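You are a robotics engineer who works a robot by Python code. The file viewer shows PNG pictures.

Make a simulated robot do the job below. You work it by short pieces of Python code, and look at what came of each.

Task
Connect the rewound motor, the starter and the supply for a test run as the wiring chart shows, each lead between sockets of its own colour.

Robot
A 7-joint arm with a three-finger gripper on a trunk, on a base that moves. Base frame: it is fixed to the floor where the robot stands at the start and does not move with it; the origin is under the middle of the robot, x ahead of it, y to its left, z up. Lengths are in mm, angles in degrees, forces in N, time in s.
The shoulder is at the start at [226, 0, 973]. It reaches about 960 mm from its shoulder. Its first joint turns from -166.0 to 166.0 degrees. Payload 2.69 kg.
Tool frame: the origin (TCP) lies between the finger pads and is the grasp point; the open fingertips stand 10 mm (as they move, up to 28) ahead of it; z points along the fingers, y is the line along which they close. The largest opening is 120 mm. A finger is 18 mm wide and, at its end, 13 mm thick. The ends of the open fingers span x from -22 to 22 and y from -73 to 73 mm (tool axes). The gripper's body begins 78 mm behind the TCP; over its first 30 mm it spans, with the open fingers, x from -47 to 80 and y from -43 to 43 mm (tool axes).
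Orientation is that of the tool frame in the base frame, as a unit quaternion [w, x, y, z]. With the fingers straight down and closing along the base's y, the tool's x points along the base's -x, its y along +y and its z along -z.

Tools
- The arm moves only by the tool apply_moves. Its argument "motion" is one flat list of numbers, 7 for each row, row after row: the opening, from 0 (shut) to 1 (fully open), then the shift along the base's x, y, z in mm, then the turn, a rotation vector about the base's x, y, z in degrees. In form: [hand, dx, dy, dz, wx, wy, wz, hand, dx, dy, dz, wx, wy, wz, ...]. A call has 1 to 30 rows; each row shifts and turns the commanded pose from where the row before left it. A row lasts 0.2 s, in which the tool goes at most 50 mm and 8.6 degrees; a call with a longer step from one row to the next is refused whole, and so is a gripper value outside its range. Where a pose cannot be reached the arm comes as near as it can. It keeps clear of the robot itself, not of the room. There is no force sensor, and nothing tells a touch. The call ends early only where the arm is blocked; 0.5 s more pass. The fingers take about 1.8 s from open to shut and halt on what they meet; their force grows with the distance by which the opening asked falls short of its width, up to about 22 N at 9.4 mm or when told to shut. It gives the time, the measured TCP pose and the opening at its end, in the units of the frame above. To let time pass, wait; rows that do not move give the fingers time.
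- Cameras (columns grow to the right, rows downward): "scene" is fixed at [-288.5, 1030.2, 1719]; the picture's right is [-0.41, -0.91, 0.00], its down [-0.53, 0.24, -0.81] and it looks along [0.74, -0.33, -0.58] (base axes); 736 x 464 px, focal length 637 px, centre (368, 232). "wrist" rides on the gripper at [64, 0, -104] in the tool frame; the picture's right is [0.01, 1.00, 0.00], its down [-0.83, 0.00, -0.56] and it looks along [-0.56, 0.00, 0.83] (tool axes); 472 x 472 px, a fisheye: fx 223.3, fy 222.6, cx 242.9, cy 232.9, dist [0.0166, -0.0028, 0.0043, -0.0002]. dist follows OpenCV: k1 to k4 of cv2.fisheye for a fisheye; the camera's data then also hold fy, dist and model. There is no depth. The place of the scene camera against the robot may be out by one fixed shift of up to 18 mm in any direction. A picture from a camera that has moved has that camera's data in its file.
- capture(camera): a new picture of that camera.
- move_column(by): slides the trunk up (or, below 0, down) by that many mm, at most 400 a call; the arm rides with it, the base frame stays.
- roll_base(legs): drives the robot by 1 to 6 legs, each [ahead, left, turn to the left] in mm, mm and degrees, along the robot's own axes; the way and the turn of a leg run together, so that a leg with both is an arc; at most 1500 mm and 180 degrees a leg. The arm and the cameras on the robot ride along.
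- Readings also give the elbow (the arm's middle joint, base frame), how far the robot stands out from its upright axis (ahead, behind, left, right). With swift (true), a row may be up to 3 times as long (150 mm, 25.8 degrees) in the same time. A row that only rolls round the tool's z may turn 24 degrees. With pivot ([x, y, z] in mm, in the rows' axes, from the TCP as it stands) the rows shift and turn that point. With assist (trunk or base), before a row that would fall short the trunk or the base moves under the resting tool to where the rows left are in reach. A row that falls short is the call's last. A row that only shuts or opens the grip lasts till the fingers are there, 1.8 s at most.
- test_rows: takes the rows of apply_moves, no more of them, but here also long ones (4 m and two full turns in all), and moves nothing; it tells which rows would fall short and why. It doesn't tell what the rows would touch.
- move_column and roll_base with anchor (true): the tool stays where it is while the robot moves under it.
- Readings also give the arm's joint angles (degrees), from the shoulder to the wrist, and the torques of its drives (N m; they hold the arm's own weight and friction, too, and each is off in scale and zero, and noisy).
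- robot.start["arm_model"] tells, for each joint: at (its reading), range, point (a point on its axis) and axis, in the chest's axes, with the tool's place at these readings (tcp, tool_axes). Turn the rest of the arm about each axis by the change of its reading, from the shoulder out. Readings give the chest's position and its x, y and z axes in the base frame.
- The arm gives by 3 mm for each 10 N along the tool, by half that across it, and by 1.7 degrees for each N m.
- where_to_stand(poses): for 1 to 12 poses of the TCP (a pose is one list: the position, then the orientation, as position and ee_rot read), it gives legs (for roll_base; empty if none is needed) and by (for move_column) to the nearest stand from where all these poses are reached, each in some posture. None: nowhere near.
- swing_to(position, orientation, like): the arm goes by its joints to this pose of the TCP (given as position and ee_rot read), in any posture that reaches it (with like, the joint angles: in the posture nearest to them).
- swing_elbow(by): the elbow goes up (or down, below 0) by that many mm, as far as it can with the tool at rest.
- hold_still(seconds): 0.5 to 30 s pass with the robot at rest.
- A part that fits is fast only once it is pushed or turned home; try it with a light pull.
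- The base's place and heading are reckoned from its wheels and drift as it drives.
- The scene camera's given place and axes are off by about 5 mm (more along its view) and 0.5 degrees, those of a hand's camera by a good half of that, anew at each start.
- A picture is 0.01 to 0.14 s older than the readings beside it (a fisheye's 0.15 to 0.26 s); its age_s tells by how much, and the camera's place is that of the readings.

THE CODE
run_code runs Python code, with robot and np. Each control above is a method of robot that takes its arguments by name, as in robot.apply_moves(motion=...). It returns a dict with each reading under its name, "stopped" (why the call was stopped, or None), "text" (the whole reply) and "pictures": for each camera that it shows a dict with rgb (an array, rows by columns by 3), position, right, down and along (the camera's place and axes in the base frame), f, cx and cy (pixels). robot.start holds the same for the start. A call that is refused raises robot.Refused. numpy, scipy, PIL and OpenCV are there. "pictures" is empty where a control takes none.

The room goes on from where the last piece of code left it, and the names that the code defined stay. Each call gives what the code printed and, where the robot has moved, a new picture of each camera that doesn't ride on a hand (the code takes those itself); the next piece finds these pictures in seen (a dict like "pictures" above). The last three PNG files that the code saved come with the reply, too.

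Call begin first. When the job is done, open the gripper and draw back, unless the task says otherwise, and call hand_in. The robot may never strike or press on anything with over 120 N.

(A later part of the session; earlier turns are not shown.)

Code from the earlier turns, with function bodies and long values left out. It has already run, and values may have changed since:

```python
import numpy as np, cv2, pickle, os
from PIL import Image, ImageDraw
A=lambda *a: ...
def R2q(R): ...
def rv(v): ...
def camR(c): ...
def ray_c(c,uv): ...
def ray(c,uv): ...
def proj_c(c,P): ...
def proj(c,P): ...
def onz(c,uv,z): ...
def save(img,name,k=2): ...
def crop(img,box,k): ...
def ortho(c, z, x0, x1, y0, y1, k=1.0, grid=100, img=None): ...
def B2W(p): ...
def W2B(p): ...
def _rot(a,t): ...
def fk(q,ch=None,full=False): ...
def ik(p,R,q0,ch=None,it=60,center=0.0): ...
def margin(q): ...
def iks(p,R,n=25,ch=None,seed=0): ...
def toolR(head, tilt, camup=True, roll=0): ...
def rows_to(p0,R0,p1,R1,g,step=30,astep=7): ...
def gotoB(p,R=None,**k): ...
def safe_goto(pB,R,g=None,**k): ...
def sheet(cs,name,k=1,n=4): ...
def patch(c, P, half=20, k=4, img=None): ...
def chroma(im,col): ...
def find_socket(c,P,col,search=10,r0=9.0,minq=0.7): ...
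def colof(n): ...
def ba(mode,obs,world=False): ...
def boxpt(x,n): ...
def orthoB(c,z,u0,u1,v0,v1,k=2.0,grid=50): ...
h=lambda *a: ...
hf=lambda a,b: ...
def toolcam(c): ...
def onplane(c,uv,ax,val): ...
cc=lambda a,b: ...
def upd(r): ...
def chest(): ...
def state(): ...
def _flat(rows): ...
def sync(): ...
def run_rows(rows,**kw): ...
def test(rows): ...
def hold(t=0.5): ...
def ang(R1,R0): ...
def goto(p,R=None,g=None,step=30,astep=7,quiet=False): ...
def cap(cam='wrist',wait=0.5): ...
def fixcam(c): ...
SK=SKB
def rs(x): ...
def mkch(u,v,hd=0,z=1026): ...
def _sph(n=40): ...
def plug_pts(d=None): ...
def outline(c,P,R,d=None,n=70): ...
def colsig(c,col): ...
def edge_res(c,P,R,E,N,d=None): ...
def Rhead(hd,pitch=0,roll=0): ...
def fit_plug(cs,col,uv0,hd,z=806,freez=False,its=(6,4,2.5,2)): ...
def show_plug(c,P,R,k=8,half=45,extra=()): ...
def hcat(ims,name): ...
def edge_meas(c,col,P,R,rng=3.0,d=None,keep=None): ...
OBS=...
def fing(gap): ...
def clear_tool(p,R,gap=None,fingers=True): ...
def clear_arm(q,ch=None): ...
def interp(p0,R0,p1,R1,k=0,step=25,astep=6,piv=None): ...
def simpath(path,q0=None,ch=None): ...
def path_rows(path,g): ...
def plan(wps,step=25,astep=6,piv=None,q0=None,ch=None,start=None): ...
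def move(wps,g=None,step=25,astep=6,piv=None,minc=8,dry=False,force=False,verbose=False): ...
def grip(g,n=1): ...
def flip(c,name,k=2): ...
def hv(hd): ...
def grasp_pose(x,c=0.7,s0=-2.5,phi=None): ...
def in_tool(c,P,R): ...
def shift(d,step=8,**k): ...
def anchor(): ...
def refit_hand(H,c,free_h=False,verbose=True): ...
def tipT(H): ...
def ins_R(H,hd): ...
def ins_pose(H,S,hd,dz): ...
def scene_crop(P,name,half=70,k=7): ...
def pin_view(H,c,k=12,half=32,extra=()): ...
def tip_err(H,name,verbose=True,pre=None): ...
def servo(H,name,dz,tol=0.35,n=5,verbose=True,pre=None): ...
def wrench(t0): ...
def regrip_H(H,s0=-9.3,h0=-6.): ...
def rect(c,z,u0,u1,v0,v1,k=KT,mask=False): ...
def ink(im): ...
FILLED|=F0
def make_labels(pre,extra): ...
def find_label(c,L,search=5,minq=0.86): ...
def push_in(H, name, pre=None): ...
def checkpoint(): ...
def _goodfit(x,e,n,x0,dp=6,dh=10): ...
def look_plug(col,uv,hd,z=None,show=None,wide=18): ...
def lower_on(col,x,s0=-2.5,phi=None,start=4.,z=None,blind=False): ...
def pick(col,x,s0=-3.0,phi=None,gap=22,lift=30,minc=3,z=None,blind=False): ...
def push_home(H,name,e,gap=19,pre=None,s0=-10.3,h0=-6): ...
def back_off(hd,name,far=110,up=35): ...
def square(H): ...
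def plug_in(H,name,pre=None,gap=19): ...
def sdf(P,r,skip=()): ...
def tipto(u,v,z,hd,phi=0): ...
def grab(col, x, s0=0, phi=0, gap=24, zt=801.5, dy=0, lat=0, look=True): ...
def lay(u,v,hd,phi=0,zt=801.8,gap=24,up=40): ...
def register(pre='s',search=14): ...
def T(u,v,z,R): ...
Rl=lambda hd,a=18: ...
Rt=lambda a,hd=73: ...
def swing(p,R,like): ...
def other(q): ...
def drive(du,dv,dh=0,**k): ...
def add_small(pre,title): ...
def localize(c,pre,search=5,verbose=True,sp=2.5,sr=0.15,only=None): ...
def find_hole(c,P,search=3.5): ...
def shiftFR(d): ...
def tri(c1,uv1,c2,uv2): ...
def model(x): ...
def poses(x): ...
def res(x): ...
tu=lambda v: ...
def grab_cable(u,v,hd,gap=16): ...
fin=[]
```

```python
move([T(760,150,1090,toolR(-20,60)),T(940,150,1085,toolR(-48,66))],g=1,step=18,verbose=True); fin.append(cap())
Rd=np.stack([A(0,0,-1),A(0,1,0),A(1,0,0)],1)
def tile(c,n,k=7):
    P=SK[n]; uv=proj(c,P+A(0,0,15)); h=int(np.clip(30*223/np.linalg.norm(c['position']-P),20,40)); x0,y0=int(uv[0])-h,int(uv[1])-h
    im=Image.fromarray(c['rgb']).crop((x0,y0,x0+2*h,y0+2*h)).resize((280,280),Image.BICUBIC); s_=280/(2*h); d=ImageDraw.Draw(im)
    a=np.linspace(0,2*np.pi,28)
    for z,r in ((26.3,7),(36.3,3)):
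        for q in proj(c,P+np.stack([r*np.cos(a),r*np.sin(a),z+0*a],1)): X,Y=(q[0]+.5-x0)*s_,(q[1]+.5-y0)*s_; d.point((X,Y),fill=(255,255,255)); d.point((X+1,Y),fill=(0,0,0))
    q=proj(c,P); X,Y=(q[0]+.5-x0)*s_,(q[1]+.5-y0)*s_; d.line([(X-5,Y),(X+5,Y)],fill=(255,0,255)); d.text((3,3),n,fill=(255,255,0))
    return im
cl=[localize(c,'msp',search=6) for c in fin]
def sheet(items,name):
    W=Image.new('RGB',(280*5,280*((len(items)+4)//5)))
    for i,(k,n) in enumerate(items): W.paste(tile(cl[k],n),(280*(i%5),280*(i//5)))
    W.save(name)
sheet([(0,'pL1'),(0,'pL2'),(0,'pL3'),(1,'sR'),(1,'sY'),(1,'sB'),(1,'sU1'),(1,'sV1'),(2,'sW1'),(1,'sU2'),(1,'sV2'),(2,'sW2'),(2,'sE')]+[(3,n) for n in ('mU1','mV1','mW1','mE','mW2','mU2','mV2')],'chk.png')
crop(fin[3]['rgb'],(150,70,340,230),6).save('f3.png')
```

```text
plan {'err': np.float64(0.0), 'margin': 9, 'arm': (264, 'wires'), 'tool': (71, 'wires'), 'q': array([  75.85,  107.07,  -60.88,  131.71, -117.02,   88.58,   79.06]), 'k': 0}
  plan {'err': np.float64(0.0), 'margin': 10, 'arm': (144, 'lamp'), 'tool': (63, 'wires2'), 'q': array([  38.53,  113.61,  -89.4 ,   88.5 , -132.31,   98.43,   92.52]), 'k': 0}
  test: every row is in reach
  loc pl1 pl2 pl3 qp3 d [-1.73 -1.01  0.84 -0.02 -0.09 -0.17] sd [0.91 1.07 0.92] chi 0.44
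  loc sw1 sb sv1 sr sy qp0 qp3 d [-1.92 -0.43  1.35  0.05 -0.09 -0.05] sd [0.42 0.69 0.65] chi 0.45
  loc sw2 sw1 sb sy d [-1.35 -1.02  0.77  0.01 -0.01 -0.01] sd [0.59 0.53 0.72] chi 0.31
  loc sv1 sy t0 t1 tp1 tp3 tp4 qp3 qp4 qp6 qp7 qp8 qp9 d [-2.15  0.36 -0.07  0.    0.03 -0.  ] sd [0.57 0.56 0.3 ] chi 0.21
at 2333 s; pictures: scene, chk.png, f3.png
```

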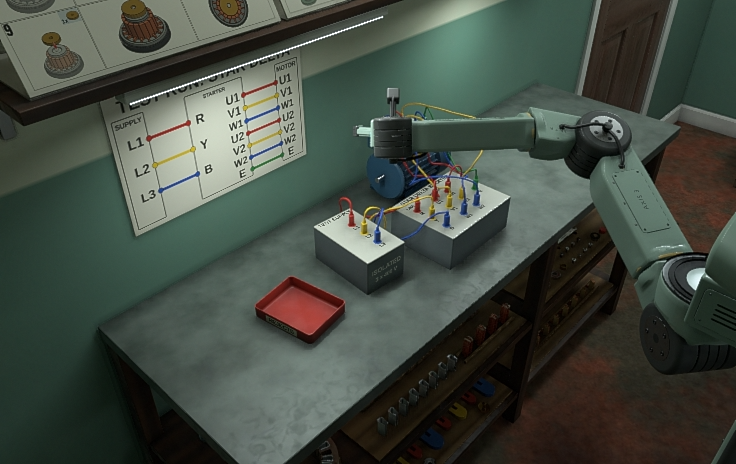

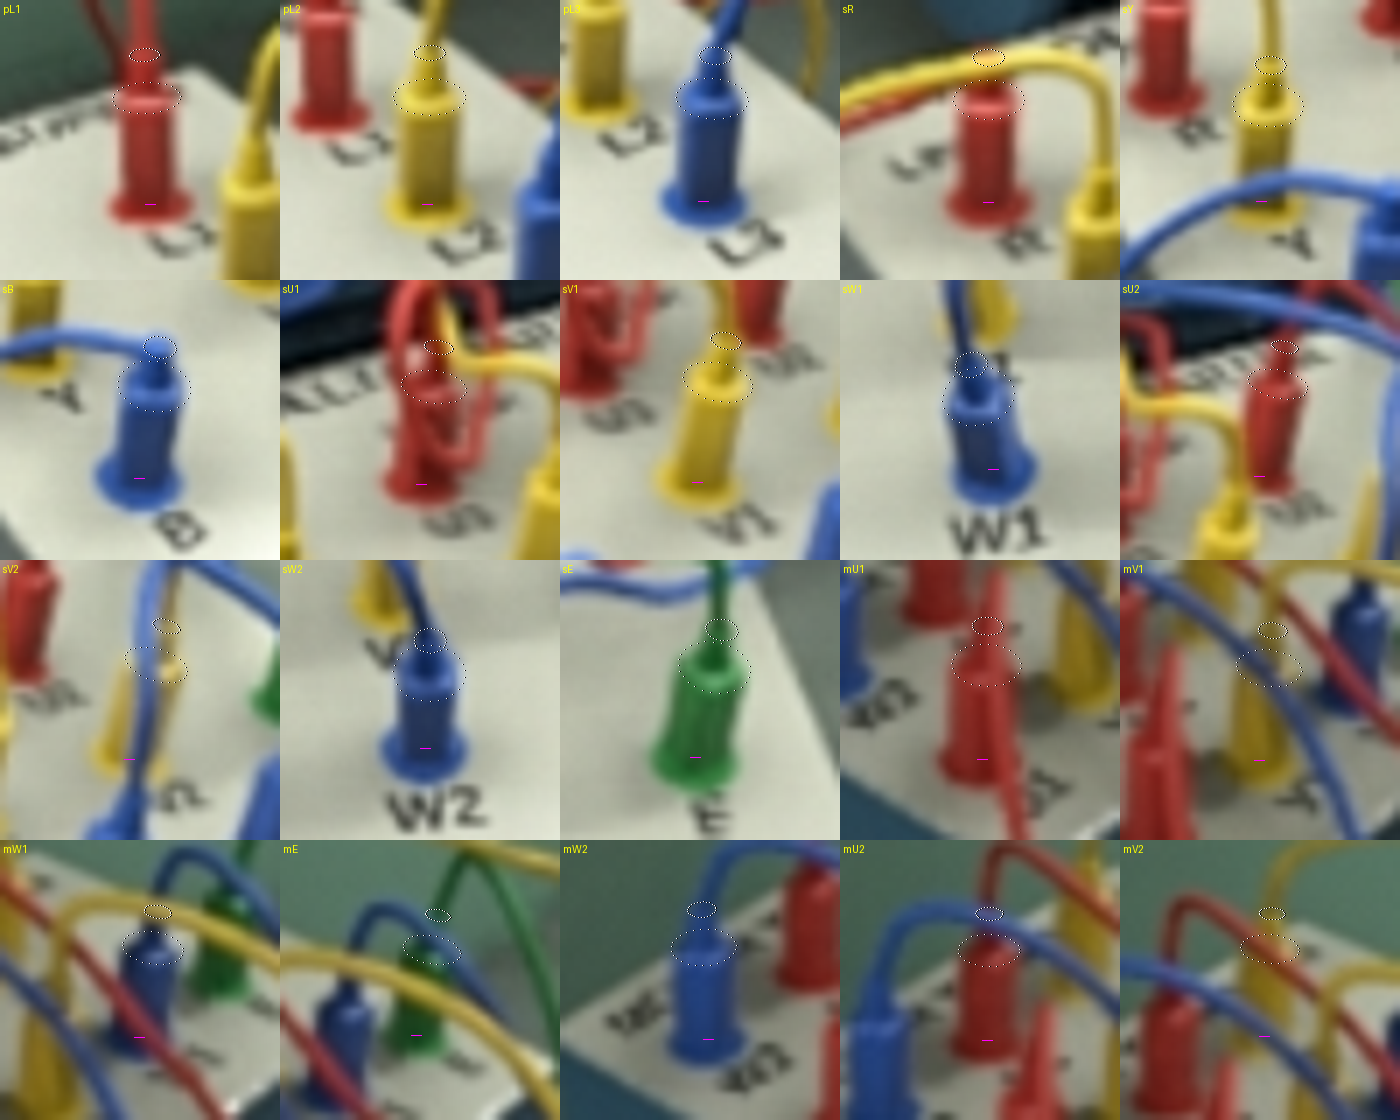

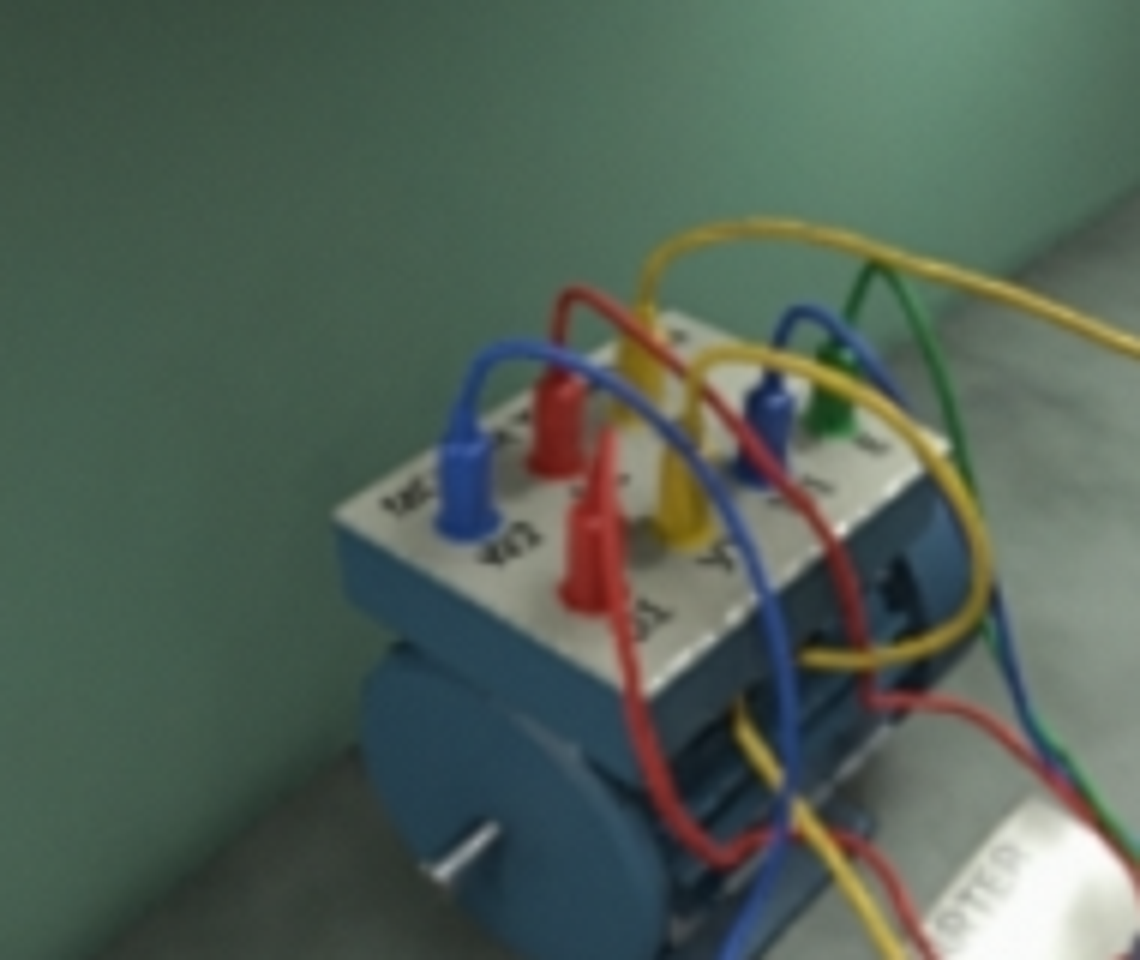

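```python
move([T(780,230,1120,toolR(-22,62)),T(680,260,1160,toolR(-5,50))],g=1,step=20,verbose=True); hold(5)
sc=cap('scene',0); s0=robot.start['pictures']['scene']['rgb']
hcat([crop(s0,(90,80,560,464),1.9),crop(sc['rgb'],(90,80,560,464),1.9)],'cmp.png'); state(); print(sorted(FILLED),len(FILLED))
```

```text
plan {'err': np.float64(0.0), 'margin': 9, 'arm': (159, 'lamp'), 'tool': (74, 'wires2'), 'q': array([  59.66,  112.97,  -62.93,  125.73, -118.15,   98.35,   87.12]), 'k': 0}
  plan {'err': np.float64(0.0), 'margin': 11, 'arm': (314, 'arcL'), 'tool': (138, 'arcL'), 'q': array([ 68.78, 112.76, -41.79, 127.4 , -90.15,  96.22,  71.51]), 'k': 0}
  test: every row is in reach
t 2342.0 p [ 658.3   260.65 1179.75] z [ 0.76 -0.08 -0.65] x [ 0.64 -0.06  0.76] gap 119.9 q [ 63.6 109.3 -40.2 126.5 -92.8 103.   71. ] elbow [ 416.19  -37.36 1168.65] base [ 19.42 248.61   0.59] chest 1029.0
['mE', 'mU1', 'mU2', 'mV1', 'mV2', 'mW1', 'mW2', 'pL1', 'pL2', 'pL3', 'sB', 'sE', 'sR', 'sU1', 'sU2', 'sV1', 'sV2', 'sW1', 'sW2', 'sY'] 20
at 2342 s; pictures: scene, cmp.png
```

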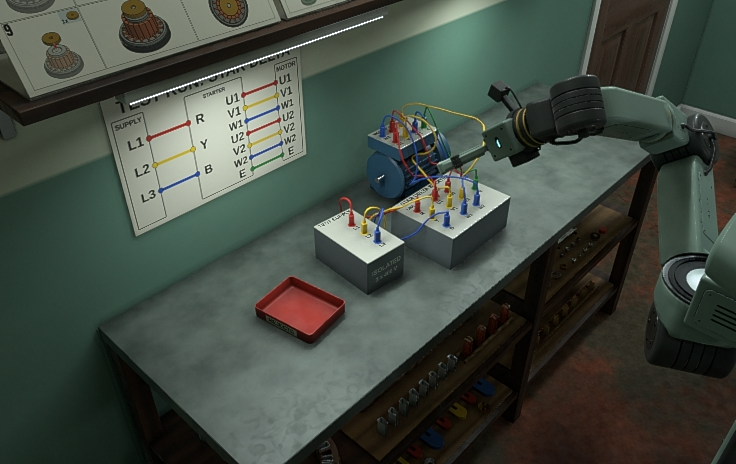

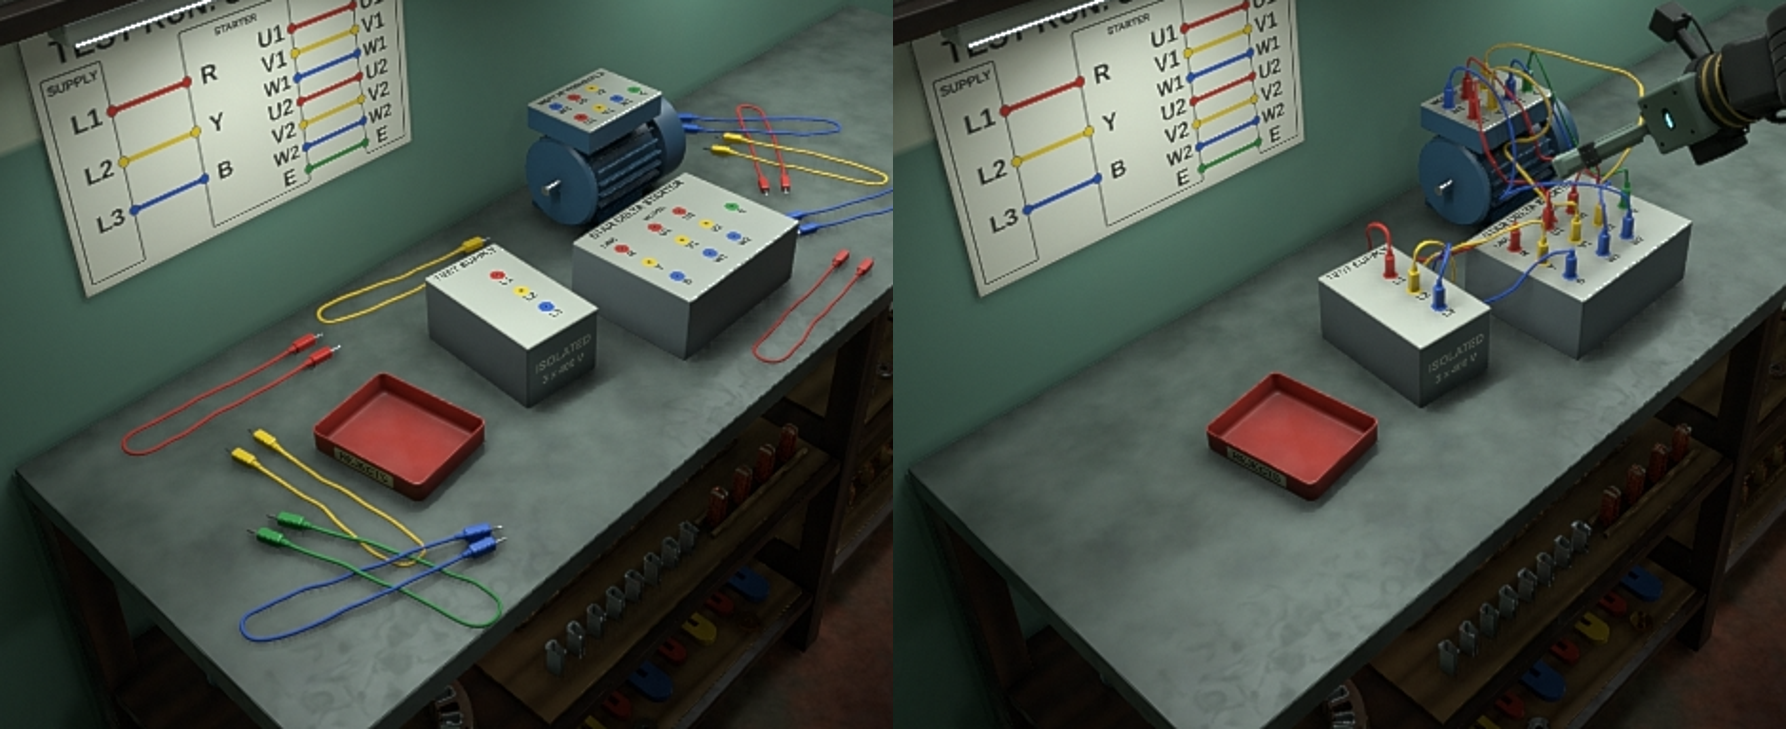

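Request:
hand_in()

```text
Handed in.
```

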